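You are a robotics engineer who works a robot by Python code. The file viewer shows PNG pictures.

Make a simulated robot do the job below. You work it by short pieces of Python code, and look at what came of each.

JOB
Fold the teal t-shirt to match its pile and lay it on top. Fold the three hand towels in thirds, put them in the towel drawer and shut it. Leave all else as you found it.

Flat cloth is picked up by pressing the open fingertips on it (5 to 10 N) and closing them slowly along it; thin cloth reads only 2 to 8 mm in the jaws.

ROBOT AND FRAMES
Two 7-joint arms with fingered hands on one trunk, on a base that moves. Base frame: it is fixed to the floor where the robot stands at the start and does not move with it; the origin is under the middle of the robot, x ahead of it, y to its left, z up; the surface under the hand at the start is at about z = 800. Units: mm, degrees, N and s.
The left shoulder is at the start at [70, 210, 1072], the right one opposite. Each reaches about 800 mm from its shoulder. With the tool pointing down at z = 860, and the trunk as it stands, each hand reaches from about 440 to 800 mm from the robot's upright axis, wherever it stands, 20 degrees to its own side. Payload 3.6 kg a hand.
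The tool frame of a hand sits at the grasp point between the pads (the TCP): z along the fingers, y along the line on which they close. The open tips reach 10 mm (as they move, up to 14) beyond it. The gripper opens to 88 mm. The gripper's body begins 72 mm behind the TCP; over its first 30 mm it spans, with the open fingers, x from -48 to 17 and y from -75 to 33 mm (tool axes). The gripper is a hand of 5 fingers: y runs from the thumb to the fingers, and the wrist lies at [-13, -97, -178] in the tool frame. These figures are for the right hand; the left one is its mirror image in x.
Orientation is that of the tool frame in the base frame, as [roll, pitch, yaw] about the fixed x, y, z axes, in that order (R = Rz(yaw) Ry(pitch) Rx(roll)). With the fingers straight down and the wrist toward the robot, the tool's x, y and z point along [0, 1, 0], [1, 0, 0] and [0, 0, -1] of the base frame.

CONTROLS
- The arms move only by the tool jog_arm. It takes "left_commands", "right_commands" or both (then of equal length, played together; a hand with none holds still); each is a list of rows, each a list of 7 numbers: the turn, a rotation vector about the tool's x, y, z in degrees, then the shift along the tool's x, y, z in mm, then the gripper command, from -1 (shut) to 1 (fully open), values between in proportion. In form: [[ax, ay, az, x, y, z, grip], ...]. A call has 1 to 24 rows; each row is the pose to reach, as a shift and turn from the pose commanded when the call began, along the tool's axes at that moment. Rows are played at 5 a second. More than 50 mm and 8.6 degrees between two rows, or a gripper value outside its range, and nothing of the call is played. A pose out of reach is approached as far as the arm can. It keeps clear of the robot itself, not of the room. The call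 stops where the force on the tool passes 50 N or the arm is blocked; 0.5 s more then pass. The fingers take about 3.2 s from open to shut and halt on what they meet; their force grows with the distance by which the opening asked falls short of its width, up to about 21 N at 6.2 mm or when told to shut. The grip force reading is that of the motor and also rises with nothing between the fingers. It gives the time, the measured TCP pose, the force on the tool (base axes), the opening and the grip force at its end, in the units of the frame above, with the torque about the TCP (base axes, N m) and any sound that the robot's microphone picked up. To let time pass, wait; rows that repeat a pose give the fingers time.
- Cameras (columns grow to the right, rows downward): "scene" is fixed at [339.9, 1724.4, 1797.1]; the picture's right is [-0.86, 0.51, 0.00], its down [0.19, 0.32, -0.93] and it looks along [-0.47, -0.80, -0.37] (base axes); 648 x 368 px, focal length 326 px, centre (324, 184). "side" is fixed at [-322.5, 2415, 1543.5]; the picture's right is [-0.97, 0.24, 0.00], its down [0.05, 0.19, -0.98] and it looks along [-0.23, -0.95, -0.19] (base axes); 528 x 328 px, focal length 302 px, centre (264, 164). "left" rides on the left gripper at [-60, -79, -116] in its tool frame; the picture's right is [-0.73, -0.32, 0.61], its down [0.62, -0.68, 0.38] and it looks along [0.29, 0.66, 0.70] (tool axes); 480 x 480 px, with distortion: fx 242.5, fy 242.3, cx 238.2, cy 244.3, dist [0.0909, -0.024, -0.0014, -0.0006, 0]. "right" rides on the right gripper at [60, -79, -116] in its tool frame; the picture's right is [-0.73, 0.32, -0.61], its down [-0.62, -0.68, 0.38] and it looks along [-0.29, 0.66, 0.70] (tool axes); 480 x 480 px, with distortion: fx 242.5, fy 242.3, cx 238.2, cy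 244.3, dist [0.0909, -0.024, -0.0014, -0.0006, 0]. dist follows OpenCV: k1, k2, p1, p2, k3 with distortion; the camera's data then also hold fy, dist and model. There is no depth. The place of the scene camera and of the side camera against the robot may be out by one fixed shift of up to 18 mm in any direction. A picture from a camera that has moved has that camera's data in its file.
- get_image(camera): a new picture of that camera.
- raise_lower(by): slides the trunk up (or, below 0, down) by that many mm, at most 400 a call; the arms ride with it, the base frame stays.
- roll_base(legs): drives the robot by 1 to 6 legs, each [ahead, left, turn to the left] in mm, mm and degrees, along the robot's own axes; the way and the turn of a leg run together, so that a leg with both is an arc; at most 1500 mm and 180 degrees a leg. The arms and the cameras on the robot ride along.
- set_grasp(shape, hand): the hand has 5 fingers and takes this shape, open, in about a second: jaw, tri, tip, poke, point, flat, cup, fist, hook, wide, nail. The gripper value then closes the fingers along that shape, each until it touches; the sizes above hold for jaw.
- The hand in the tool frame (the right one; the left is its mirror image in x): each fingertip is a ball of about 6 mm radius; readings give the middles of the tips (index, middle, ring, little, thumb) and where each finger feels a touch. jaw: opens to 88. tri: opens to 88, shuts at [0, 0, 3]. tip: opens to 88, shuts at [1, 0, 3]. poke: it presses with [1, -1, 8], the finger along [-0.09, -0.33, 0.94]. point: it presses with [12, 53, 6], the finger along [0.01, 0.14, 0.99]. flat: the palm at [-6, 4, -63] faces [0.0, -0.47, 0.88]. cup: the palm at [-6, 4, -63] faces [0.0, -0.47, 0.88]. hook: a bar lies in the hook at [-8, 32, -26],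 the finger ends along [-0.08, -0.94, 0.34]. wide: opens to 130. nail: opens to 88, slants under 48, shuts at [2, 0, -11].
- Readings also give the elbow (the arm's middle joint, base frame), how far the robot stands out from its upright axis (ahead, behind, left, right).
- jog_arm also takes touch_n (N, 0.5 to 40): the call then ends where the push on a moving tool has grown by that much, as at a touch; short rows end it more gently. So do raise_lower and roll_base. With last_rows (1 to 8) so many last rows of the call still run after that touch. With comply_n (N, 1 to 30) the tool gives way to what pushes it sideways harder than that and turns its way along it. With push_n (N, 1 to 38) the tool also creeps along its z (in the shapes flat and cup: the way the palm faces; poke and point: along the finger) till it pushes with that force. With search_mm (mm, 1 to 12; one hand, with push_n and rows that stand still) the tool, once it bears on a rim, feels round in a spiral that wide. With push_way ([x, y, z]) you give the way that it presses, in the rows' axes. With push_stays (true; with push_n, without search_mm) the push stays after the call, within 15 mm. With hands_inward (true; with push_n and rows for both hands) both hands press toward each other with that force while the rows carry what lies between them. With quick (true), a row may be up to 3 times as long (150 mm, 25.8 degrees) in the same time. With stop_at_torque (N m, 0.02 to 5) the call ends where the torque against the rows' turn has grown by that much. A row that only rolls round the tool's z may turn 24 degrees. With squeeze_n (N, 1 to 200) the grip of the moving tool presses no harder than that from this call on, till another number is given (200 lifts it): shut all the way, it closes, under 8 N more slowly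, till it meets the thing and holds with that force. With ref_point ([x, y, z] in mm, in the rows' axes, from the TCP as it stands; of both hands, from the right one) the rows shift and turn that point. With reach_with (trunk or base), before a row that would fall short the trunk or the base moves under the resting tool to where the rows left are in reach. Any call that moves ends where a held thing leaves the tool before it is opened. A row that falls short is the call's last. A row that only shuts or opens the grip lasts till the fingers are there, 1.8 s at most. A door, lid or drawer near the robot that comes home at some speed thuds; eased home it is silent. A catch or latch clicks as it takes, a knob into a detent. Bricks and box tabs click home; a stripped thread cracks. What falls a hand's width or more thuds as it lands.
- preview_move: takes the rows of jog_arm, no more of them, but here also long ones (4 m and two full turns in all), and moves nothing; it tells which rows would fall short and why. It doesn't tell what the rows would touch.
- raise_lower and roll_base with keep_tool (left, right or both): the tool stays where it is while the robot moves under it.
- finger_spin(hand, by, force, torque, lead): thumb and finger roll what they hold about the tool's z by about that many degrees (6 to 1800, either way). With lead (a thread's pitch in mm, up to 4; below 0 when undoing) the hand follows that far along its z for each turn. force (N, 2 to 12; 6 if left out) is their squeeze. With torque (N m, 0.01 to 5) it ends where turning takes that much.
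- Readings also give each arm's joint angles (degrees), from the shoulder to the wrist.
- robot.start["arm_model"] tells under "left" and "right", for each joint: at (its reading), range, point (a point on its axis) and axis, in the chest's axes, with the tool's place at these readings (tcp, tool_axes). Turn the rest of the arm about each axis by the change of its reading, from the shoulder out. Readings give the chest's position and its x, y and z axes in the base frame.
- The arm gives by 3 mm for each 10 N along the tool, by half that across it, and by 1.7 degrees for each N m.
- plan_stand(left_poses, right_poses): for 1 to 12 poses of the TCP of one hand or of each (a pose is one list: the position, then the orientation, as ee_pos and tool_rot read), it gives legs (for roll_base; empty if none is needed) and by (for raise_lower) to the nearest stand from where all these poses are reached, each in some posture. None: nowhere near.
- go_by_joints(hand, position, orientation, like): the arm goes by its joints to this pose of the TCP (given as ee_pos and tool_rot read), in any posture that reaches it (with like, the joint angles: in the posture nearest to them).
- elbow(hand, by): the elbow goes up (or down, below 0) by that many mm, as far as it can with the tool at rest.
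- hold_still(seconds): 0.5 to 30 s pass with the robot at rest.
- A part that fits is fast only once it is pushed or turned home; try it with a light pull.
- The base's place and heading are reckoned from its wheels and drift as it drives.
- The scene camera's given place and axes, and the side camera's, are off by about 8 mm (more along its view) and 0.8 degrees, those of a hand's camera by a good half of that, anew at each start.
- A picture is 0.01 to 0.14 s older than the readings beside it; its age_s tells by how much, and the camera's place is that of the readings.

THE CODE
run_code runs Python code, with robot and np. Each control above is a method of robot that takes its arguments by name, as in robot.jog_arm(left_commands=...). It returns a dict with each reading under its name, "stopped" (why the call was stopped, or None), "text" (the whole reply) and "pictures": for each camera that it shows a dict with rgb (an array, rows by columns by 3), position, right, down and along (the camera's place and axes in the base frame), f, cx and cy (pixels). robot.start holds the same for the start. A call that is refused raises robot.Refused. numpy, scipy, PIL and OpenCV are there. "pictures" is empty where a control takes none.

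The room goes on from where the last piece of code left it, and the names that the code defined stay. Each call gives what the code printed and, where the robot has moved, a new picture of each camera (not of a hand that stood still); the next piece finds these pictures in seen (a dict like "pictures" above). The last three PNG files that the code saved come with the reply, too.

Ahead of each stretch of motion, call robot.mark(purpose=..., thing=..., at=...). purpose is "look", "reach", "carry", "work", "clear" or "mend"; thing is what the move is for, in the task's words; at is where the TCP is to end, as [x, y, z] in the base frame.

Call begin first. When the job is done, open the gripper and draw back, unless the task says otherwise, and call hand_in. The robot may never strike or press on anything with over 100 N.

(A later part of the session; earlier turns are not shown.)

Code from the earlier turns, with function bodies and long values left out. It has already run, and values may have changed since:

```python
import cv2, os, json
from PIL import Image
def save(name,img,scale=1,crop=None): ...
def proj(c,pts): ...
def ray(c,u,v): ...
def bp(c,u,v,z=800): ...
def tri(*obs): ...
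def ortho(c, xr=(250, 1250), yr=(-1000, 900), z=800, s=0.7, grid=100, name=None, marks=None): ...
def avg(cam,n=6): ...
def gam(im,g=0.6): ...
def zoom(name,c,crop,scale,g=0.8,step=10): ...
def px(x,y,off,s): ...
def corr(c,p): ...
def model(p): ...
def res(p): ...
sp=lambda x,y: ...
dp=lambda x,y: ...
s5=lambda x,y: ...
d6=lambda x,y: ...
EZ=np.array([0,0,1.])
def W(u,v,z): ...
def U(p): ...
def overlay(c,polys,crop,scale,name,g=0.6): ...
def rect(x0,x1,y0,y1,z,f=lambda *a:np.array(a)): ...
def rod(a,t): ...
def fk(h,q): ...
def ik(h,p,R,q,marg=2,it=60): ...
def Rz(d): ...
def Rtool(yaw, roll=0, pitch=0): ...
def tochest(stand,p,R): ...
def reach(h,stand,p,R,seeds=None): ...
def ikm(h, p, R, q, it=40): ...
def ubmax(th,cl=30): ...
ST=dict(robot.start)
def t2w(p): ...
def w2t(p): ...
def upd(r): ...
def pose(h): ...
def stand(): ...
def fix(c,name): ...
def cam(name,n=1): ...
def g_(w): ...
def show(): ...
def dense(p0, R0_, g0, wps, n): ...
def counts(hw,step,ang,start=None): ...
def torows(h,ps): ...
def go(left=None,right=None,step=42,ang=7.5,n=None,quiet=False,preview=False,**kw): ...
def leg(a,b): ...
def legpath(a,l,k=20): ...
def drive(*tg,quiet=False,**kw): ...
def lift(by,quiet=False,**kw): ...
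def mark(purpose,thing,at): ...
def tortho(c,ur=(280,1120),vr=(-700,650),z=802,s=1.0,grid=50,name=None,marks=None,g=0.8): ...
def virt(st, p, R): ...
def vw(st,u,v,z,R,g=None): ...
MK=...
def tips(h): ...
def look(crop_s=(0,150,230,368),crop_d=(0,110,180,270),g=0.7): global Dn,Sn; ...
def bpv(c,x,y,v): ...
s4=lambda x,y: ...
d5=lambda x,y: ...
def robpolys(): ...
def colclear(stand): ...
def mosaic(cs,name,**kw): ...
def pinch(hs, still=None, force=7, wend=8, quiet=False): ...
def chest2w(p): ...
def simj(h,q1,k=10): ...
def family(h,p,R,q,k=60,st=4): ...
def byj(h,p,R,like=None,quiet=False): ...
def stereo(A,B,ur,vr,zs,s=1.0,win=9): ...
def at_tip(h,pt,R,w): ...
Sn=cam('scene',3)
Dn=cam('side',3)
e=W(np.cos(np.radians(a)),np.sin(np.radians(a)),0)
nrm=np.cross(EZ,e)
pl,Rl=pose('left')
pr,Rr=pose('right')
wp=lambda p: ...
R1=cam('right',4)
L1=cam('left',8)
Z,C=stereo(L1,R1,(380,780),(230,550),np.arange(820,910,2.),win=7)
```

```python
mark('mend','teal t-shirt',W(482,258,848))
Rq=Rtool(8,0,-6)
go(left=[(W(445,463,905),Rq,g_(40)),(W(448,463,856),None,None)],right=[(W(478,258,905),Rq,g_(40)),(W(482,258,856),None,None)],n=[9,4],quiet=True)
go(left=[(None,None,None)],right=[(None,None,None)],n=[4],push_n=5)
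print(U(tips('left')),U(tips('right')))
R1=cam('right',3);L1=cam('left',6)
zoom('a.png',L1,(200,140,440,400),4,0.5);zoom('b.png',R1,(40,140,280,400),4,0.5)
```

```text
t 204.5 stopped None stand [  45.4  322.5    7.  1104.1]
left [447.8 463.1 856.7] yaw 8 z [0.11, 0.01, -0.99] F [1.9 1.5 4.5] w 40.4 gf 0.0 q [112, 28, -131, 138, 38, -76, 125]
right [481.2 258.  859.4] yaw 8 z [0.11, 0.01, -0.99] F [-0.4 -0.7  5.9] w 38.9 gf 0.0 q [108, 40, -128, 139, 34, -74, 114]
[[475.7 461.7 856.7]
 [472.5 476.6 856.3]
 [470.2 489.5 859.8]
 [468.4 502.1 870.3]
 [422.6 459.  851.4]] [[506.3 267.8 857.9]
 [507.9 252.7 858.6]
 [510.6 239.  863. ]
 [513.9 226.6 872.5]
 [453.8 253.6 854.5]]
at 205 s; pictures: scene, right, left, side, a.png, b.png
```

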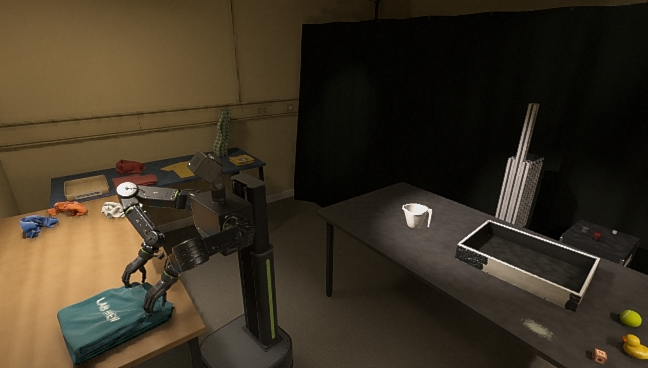

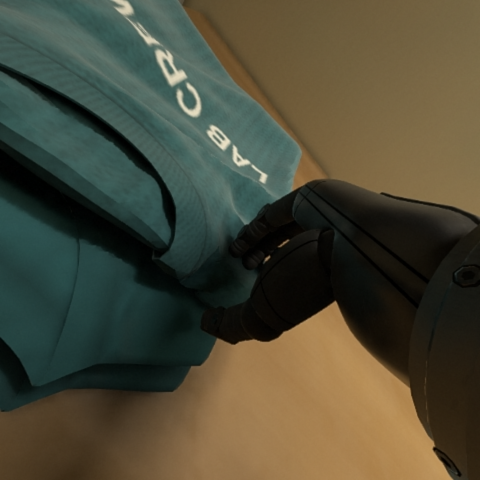

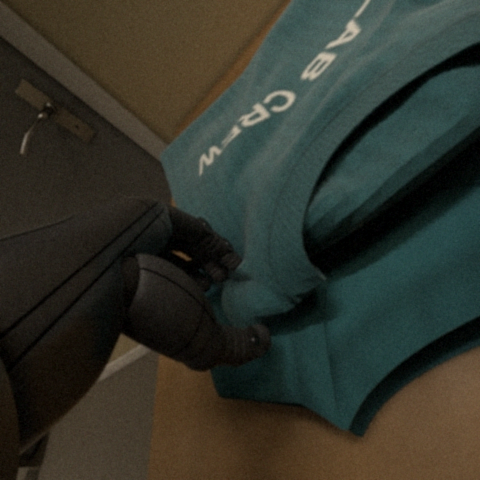

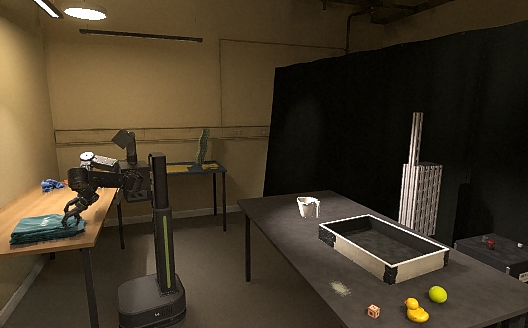

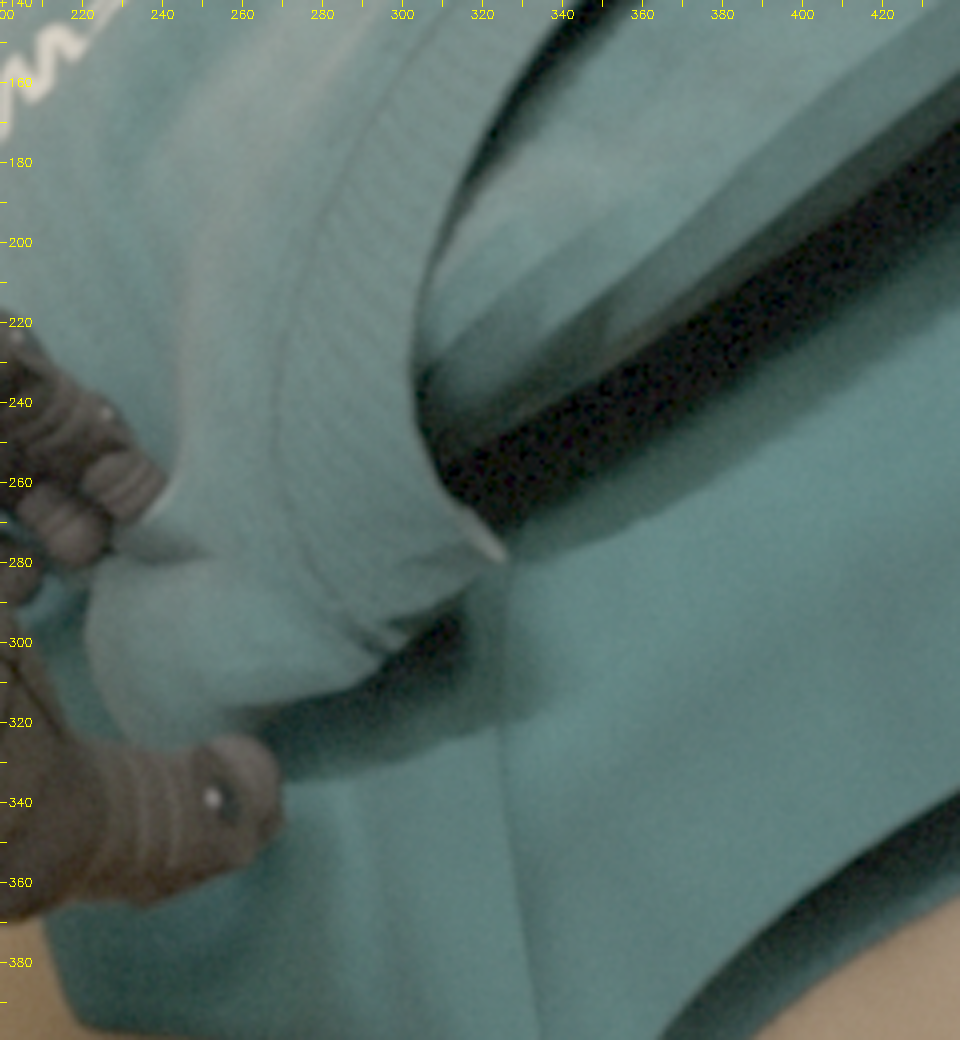

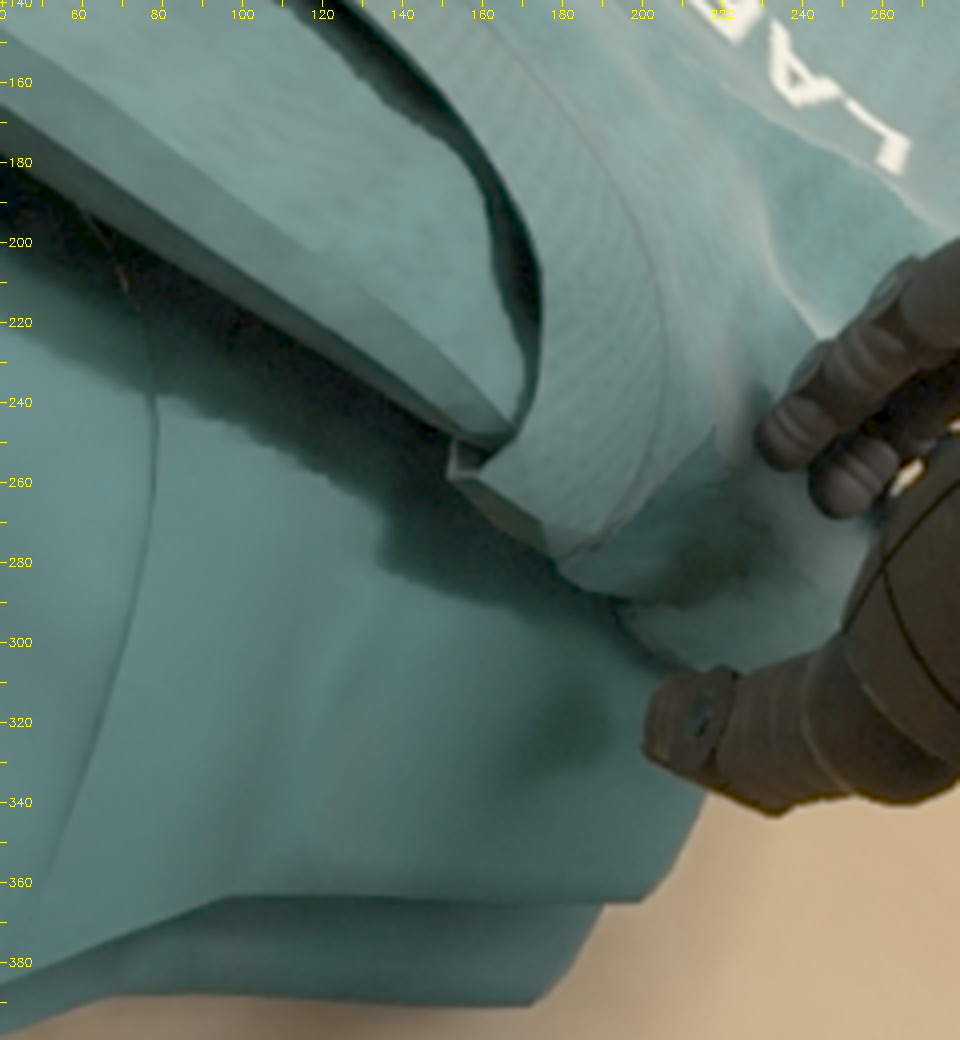

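```python
s=stand();drive((s[0]-80,s[1]-11,s[2]),keep_tool='both',quiet=True)
Rq2=Rtool(8,0,-20);wp={}
for h in('left','right'):
    t=tips(h)[1];wp[h]=[(t-Rq2@np.array(ST[h+'_fingertips'][1])-1*EZ,Rq2,None)]
go(**wp,n=[3])
print(U(tips('left')),U(tips('right')))
wp={}
for h in('left','right'):
    p,R=pose(h);y=R[:,1]
    wp[h]=[(p+y*13*0.4+EZ*(-2),None,g_(14)),(p+y*16*0.4+EZ*1,None,-1),(None,None,-1)]
go(**wp,n=[6,1,3])
print(U(tips('left')),U(tips('right')))
R1=cam('right',3);L1=cam('left',6)
zoom('a.png',L1,(200,140,440,400),4,0.5);zoom('b.png',R1,(40,140,280,400),4,0.5)
```

```text
t 209.0 stopped None stand [ -34.5  314.9    6.9 1103.5]
left [446.3 461.1 853.3] yaw 8 z [0.34, 0.04, -0.94] F [-2.4  0.5 11.7] w 40.7 gf 0.1 q [107, 27, -133, 127, 22, -76, 126]
right [480.8 257.2 854.4] yaw 8 z [0.34, 0.05, -0.94] F [-1.3 -0.1  6.4] w 40.5 gf 0.1 q [102, 38, -128, 128, 17, -73, 115]
[[472.3 459.9 859.2]
 [469.6 474.  858.8]
 [467.4 487.3 862.2]
 [463.3 499.6 872.5]
 [423.9 456.9 843.3]] [[504.7 263.9 860. ]
 [507.3 252.2 860.6]
 [508.7 238.  864. ]
 [509.6 225.2 873.5]
 [457.7 253.7 843.6]]
t 213.4 stopped None stand [ -34.4  314.9    6.9 1103.2]
left [454.  462.9 852.5] yaw 8 z [0.34, 0.05, -0.94] F [ 0.3 -0.8  1.2] w 11.8 gf 21.3 q [107, 27, -133, 126, 22, -76, 125]
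right [488.7 257.4 857.1] yaw 8 z [0.34, 0.05, -0.94] F [-1.1 -0.9  5.7] w 8.7 gf 21.1 q [103, 38, -129, 127, 18, -72, 115]
[[468.8 461.1 854.4]
 [464.2 473.4 854. ]
 [458.  486.2 856.1]
 [455.5 498.9 865.6]
 [454.9 461.9 855. ]] [[500.5 264.8 858.6]
 [501.3 248.7 858.5]
 [498.8 235.1 858.2]
 [497.9 222.5 869.3]
 [485.6 258.7 856.9]]
at 214 s; pictures: scene, right, left, side, a.png, b.png
```

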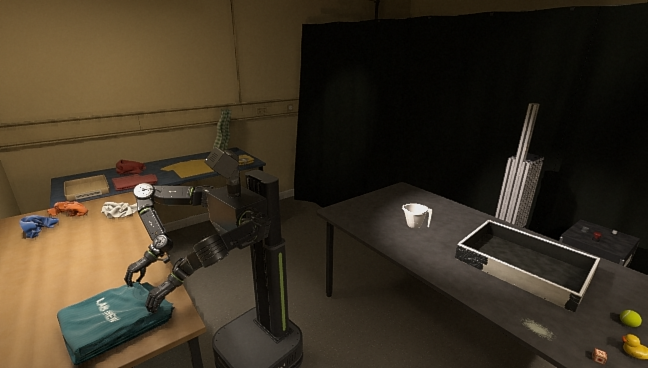

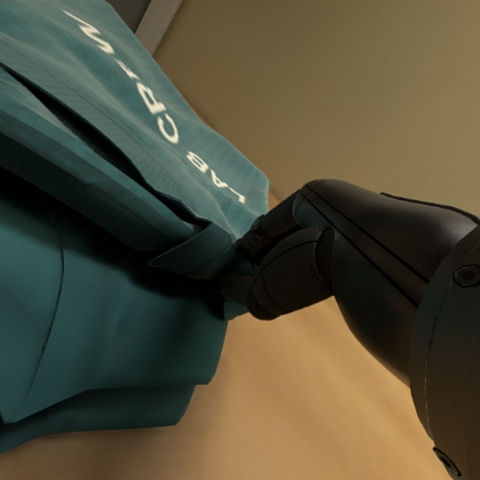

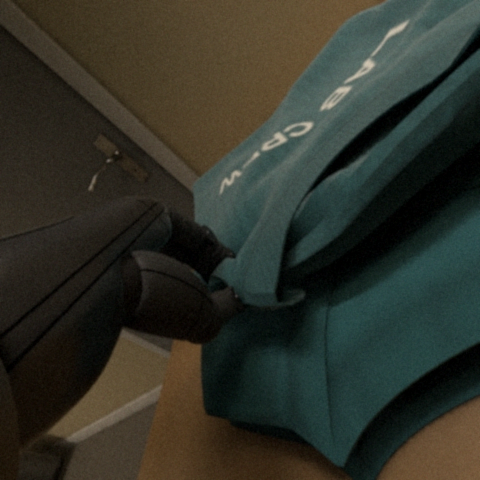

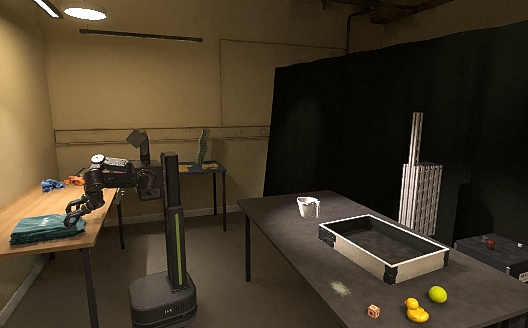

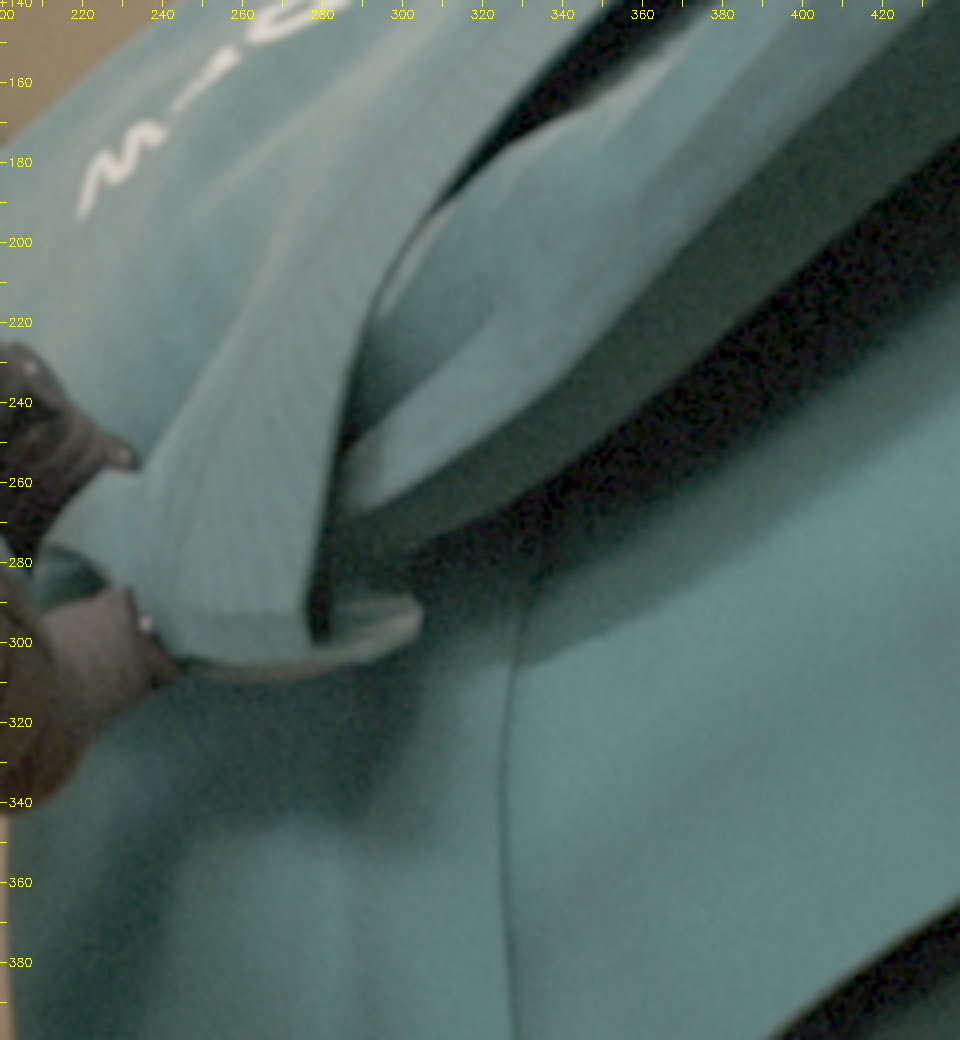

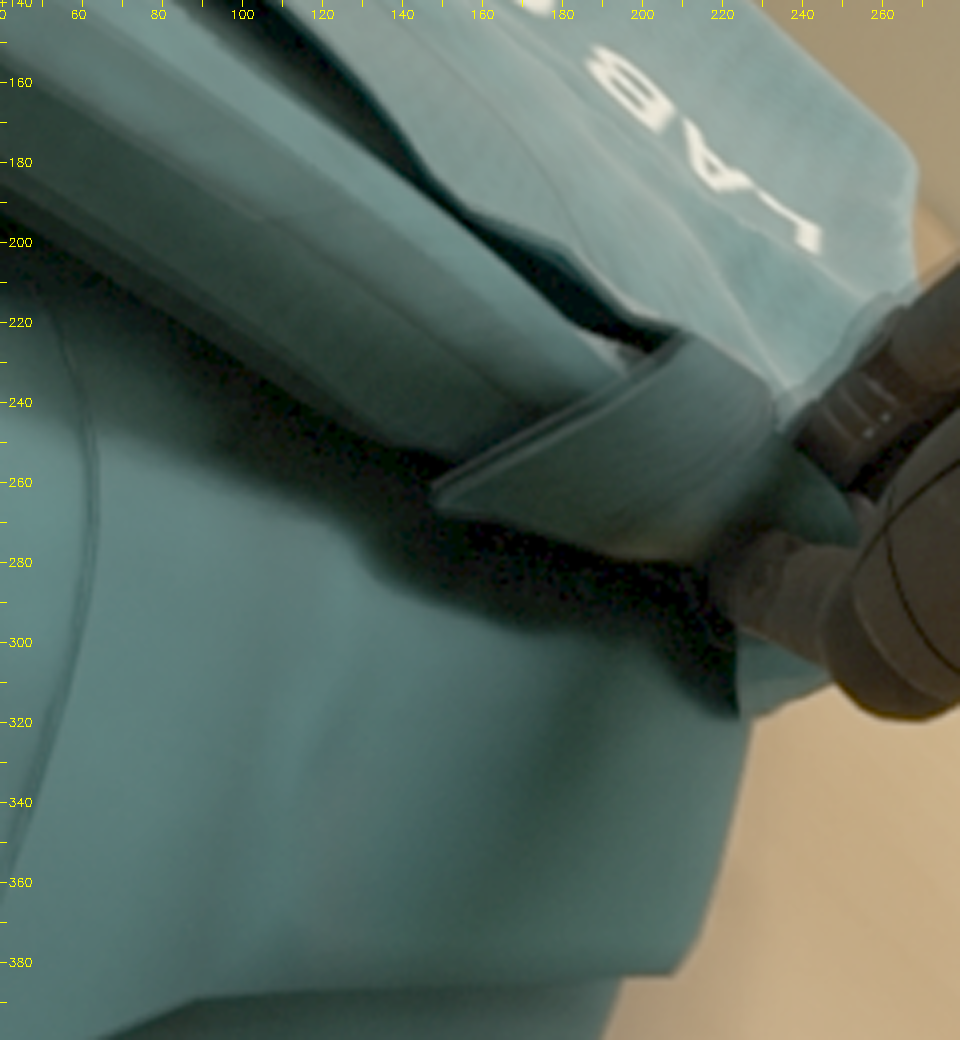

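```python
mark('mend','teal t-shirt',W(464,250,888))
pl,_=pose('left');pr,_=pose('right')
go(left=[(pl+18*EZ-5*e,None,None),(pl+34*EZ-23*e+10*nrm,None,None)],right=[(pr+15*EZ-5*e,None,None),(pr+30*EZ-23*e-4*nrm,None,None)],n=[2,4])
look((40,230,200,368),(0,170,130,260))
R1=cam('right',3);L1=cam('left',6)
Image.fromarray(np.hstack([cv2.resize(gam(L1['rgb'],0.5)[60:440,180:480],None,fx=2.4,fy=2.4),cv2.resize(gam(R1['rgb'],0.5)[60:440,0:300],None,fx=2.4,fy=2.4)])).save('c.png')
```

```text
t 216.4 stopped None stand [ -34.4  315.     6.9 1103.5]
left [430.6 469.8 885.8] yaw 8 z [0.34, 0.05, -0.94] F [ 1.3 -0.4 -0.4] w 7.5 gf 21.5 q [112, 31, -132, 134, 25, -78, 124]
right [467.  251.2 885.2] yaw 8 z [0.34, 0.05, -0.94] F [-0.2  1.  -0.1] w 6.9 gf 21.2 q [107, 41, -127, 134, 21, -75, 114]
at 216 s; pictures: scene, right, left, side, a.png, b.png, c.png
```

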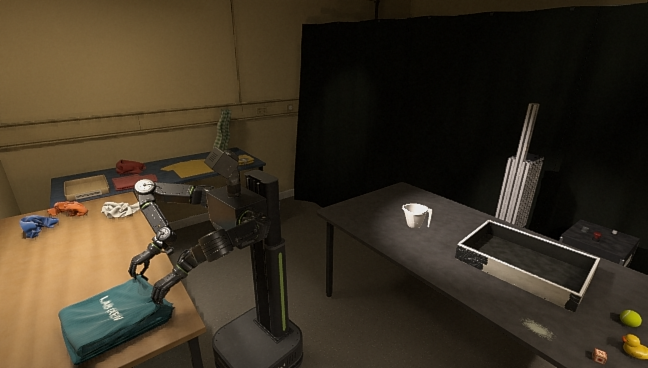

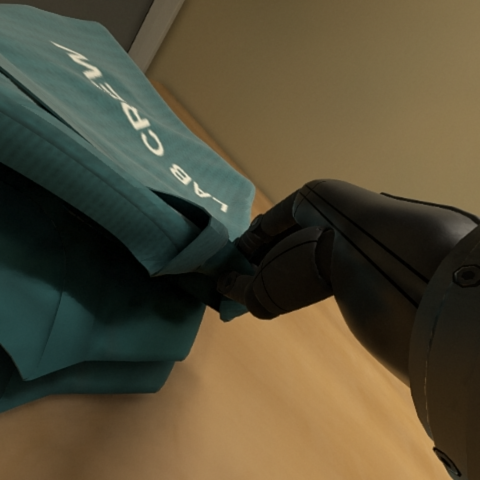

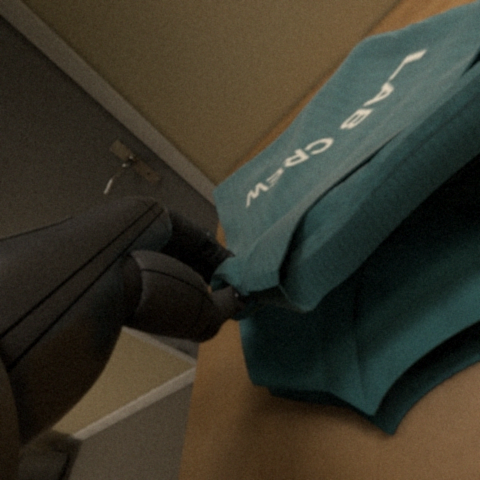

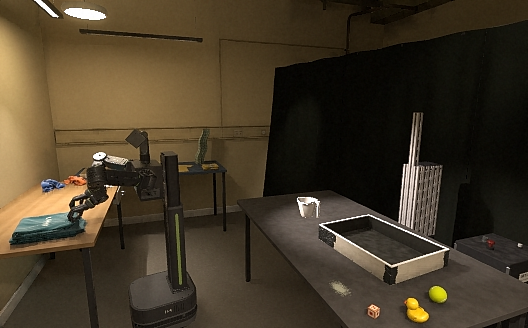

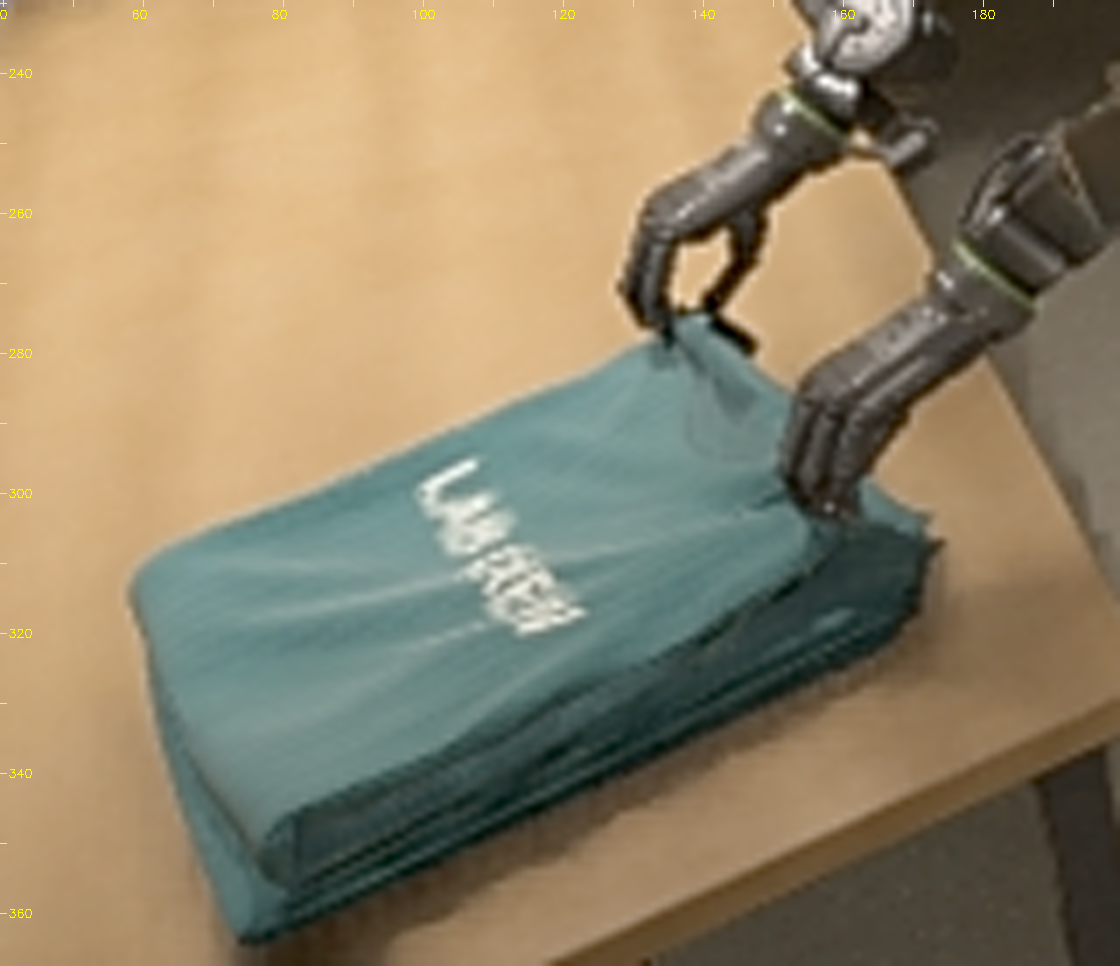

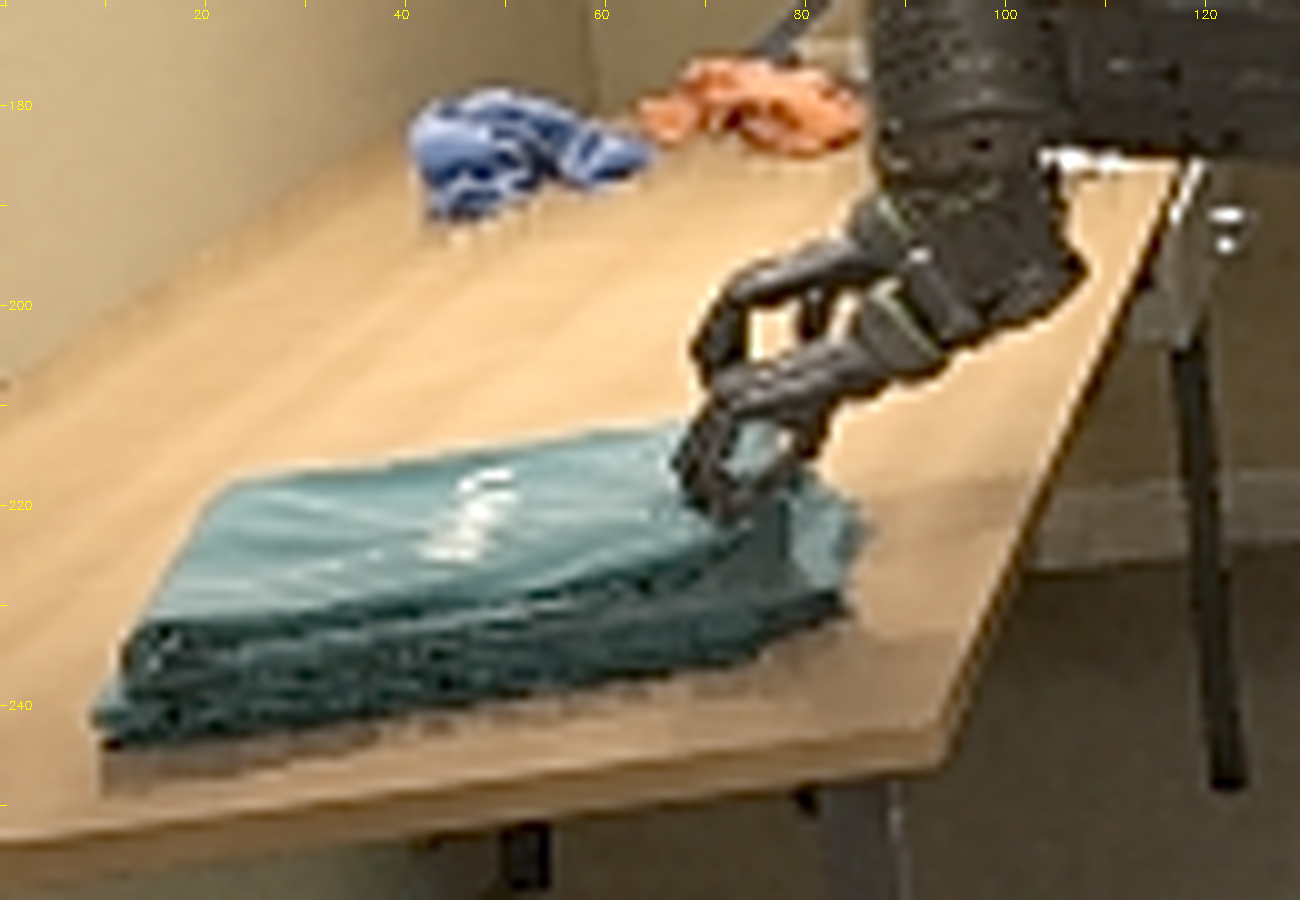

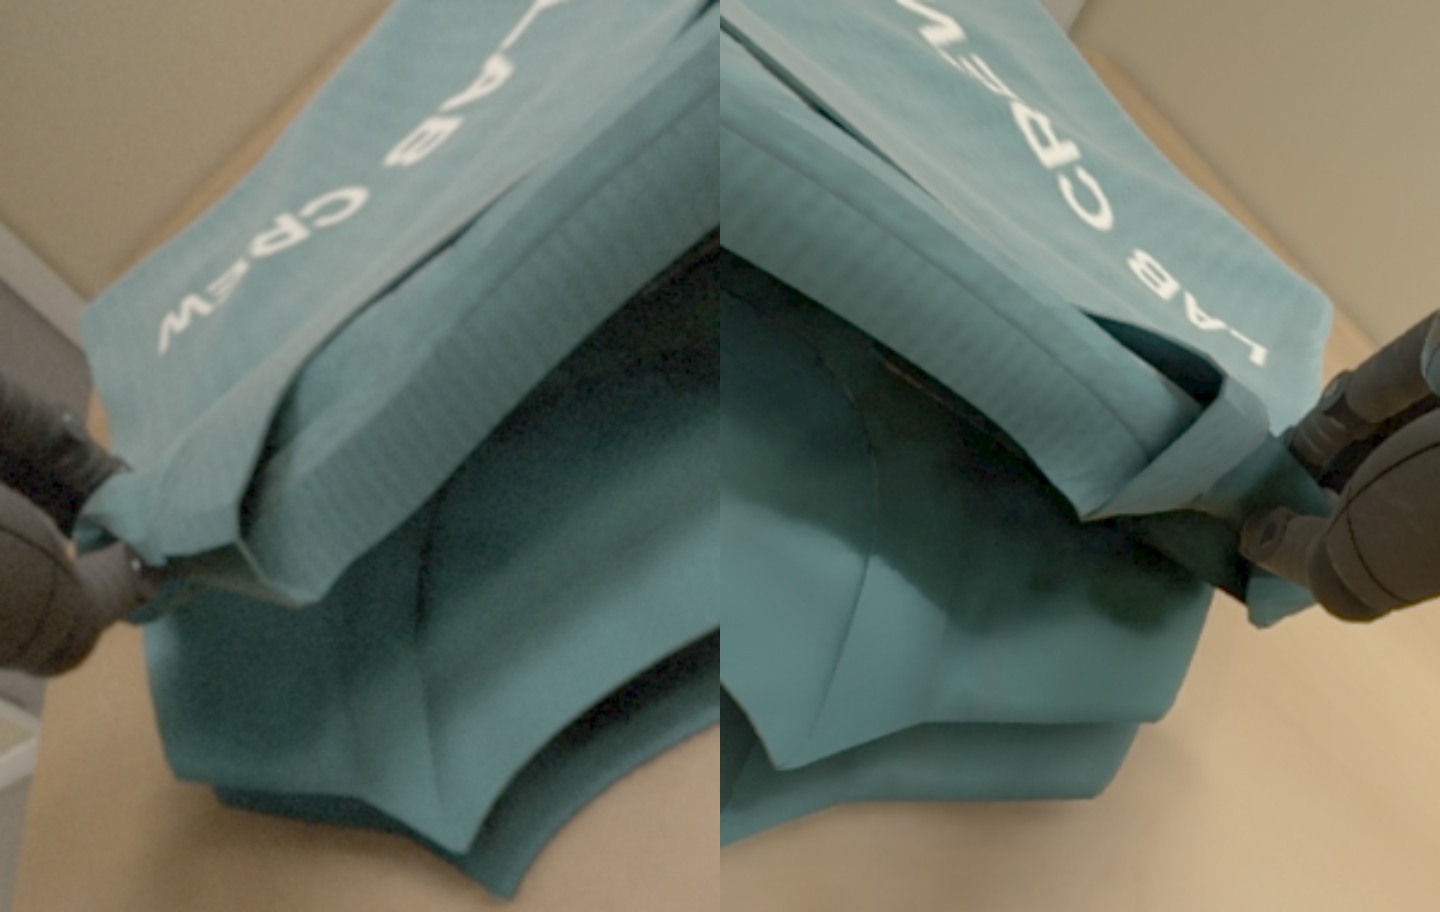

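```python
pl,_=pose('left');pr,_=pose('right')
Rq3=Rtool(8,0,16)
go(left=[(pl+2*e,Rq3,None),(pl-22*EZ+0*e,None,None)],right=[(pr+2*e,Rq3,None),(pr-21*EZ+0*e,None,None)],n=[6,3])
look((40,230,200,368),(0,170,130,260))
R1=cam('right',3);L1=cam('left',6)
def pair(name='c.png',g=0.55):
    Image.fromarray(np.hstack([cv2.resize(gam(L1['rgb'],g)[60:440,180:480],None,fx=2.4,fy=2.4),cv2.resize(gam(R1['rgb'],g)[60:440,0:300],None,fx=2.4,fy=2.4)])).save(name)
pair()
```

```text
t 218.8 stopped None stand [ -34.4  315.     6.9 1102.9]
left [430.2 469.7 863.8] yaw 8 z [-0.27, -0.04, -0.96] F [ 0.  -0.8  0.7] w 6.5 gf 21.4 q [113, 32, -125, 112, 77, -58, 85]
right [465.9 251.5 864.9] yaw 8 z [-0.27, -0.03, -0.96] F [0.7 0.4 1.5] w 3.9 gf 21.0 q [112, 36, -125, 112, 76, -58, 79]
at 219 s; pictures: scene, right, left, side, a.png, b.png, c.png
```

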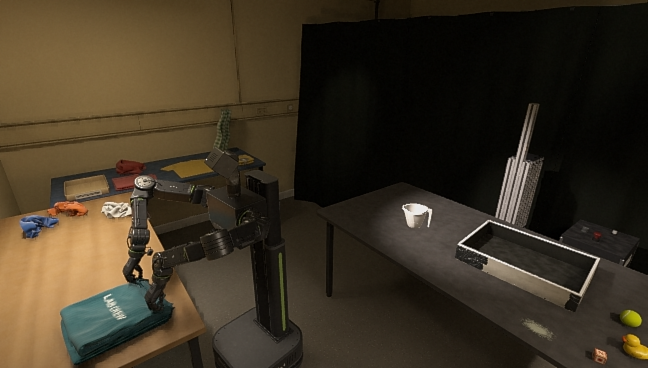

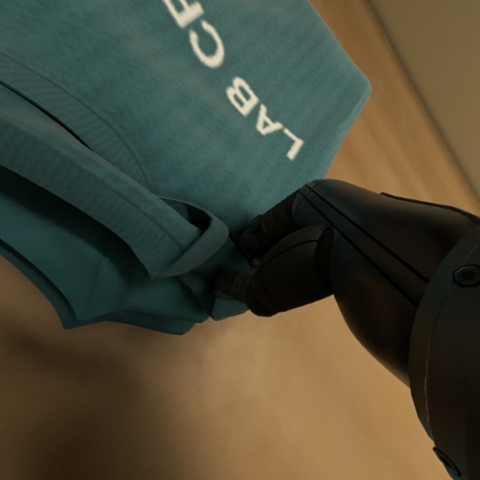

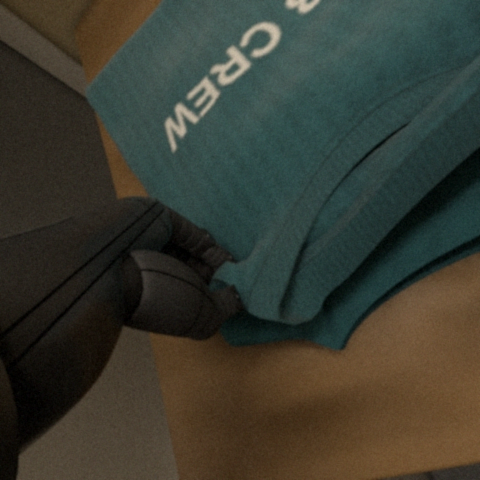

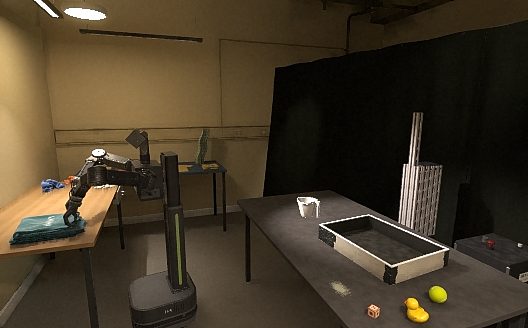

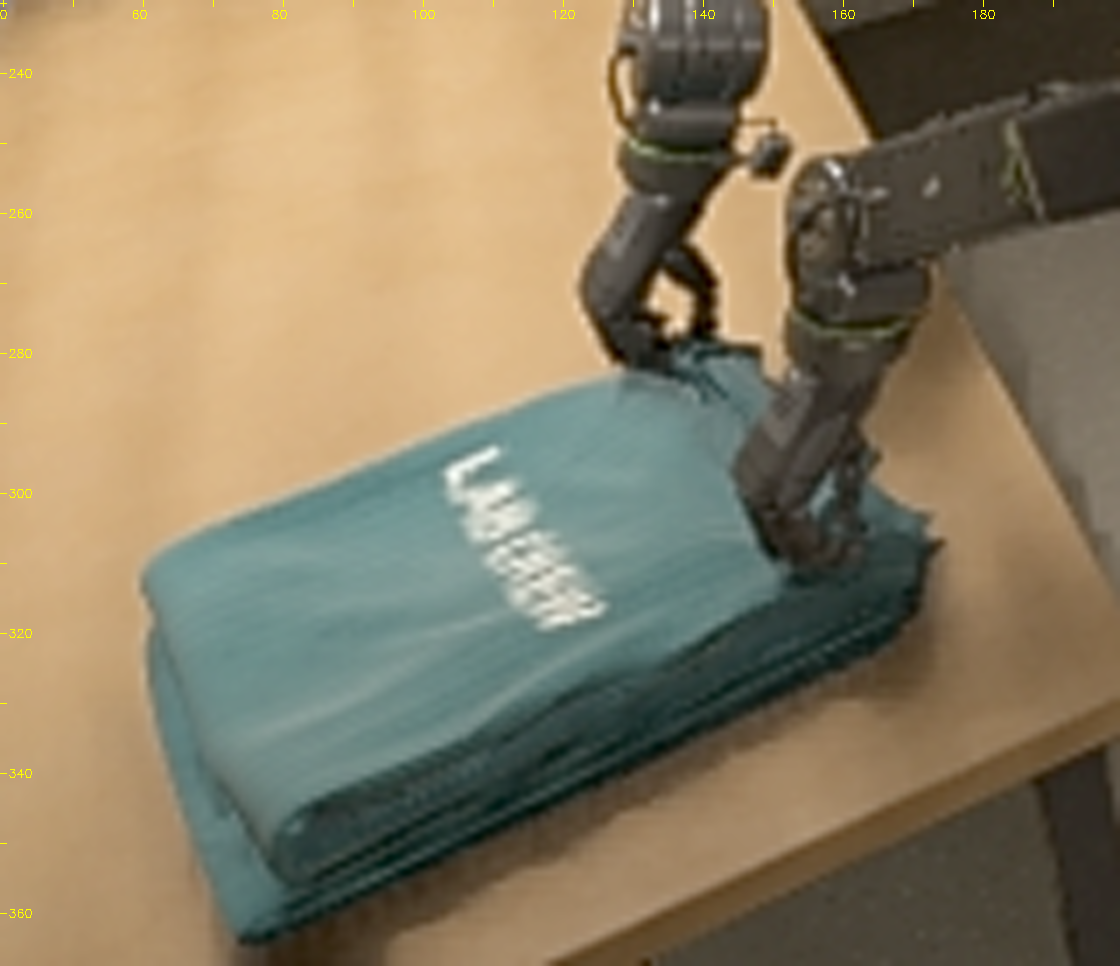

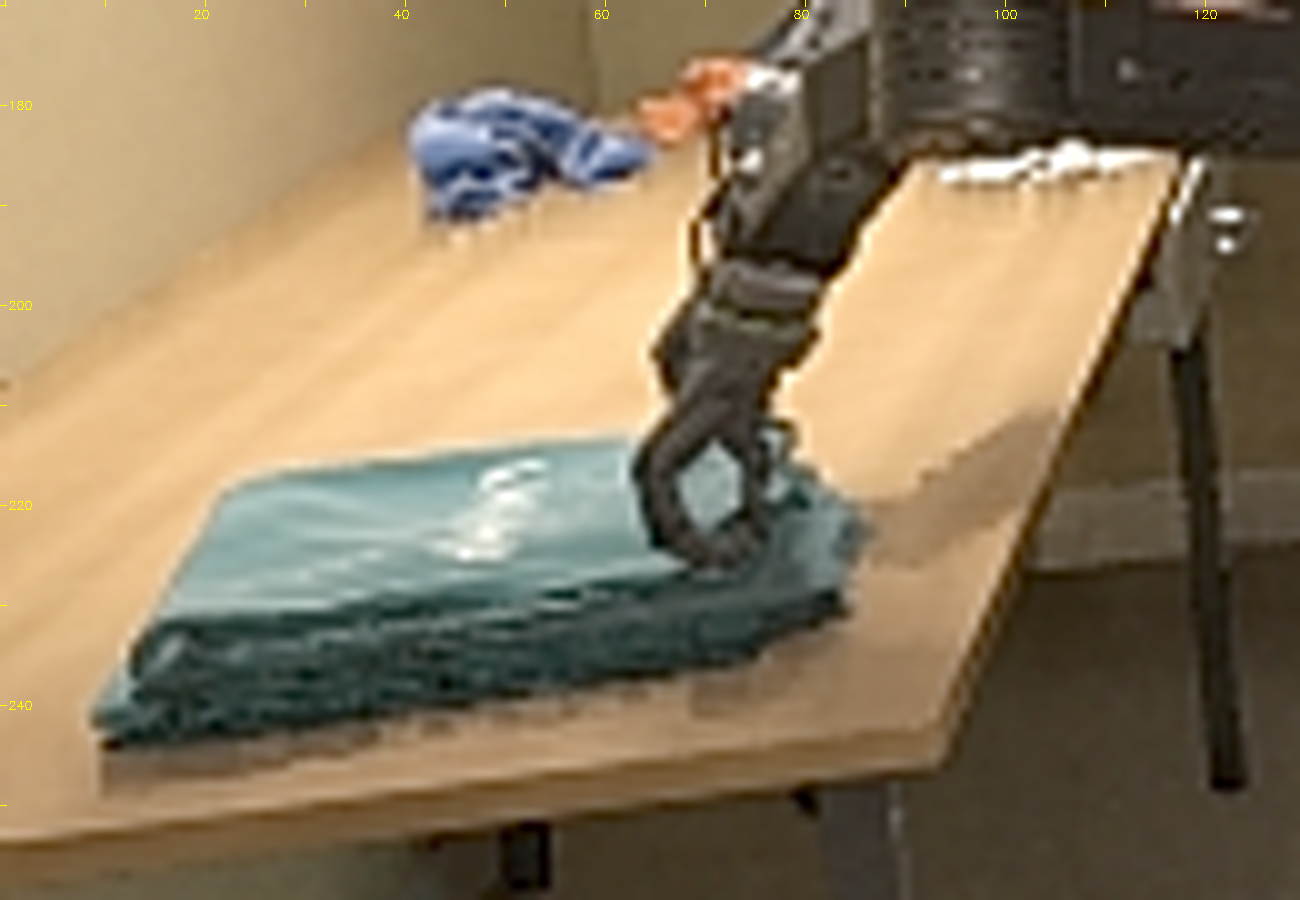

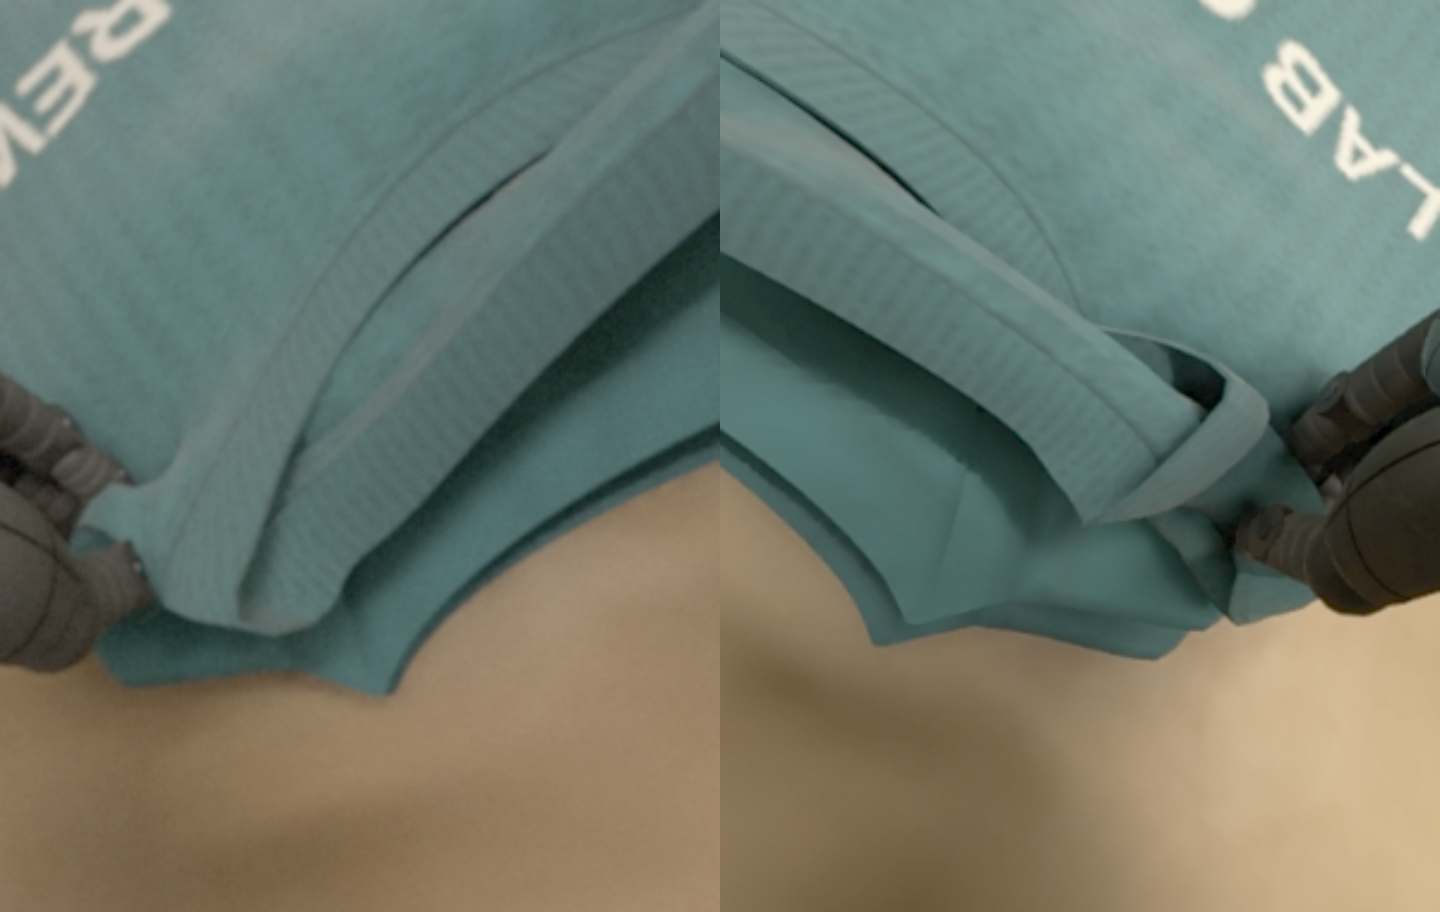

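```python
show()
L1=cam('left',4);R1=cam('right',4)
pair()
```

```text
t 218.8 stopped None stand [ -34.4  315.     6.9 1102.9]
left [430.2 469.7 863.8] yaw 8 z [-0.27, -0.04, -0.96] F [ 0.  -0.8  0.7] w 6.5 gf 21.4 q [113, 32, -125, 112, 77, -58, 85]
right [465.9 251.5 864.9] yaw 8 z [-0.27, -0.03, -0.96] F [0.7 0.4 1.5] w 3.9 gf 21.0 q [112, 36, -125, 112, 76, -58, 79]
at 219 s; pictures: c.png
```

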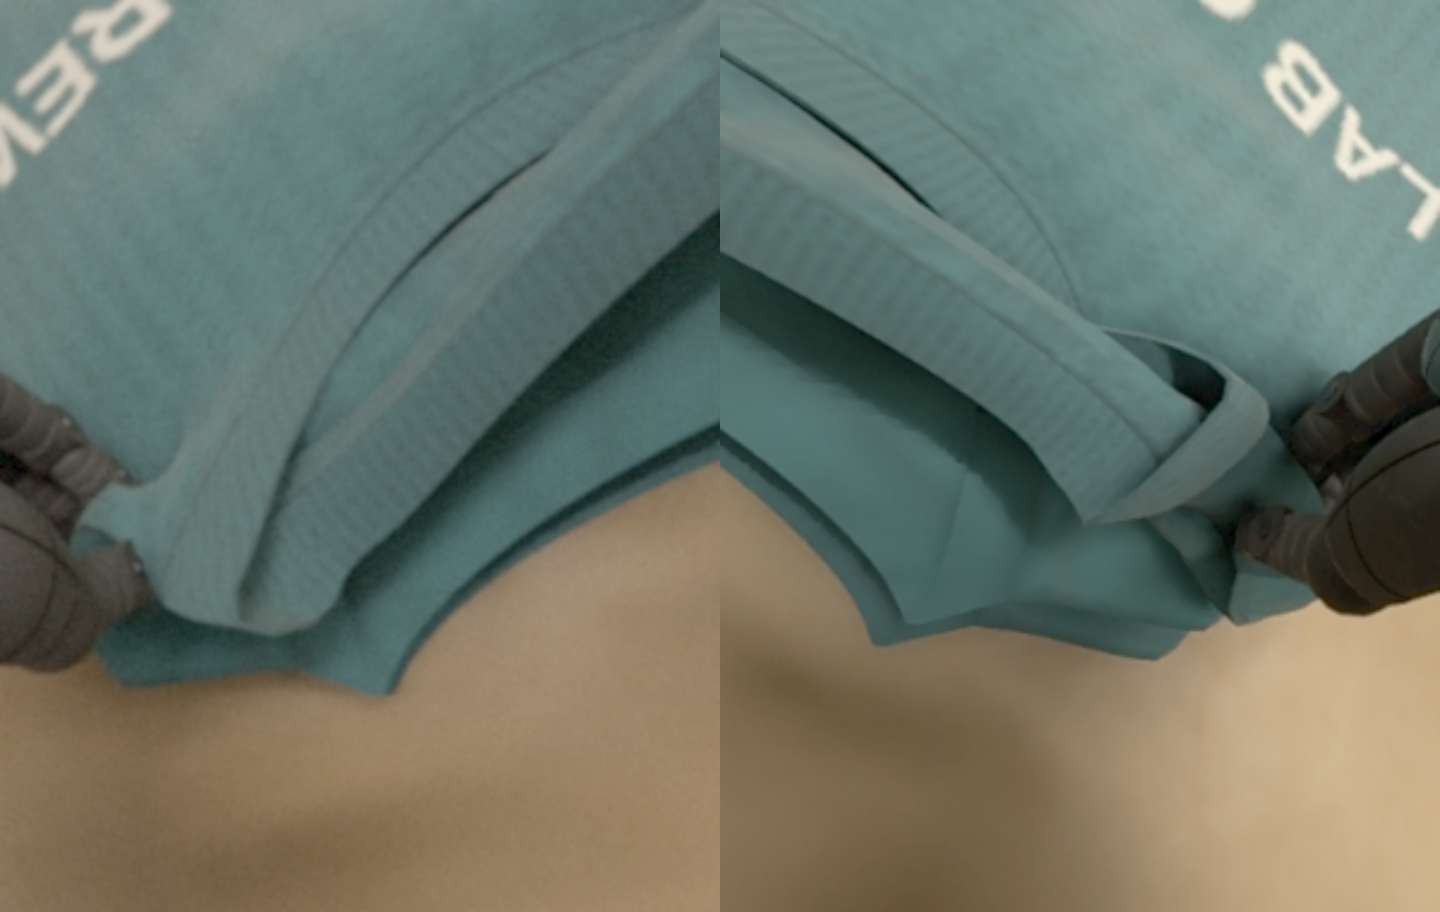

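```python
look()
mosaic([L1,R1],'c.png',ur=(330,850),vr=(150,620),z=852,s=1.5,marks=MK[-6:])
print(MK[-6:])
```

```text
[array([755.5, 279.1, 835. ]), array([721.6, 543.2, 835. ]), array([444.4, 233.5, 835. ]), array([406.5, 493.9, 835. ]), array([406.2, 306.7, 835. ]), array([384.8, 450. , 835. ])]
at 219 s; pictures: a.png, b.png, c.png
```

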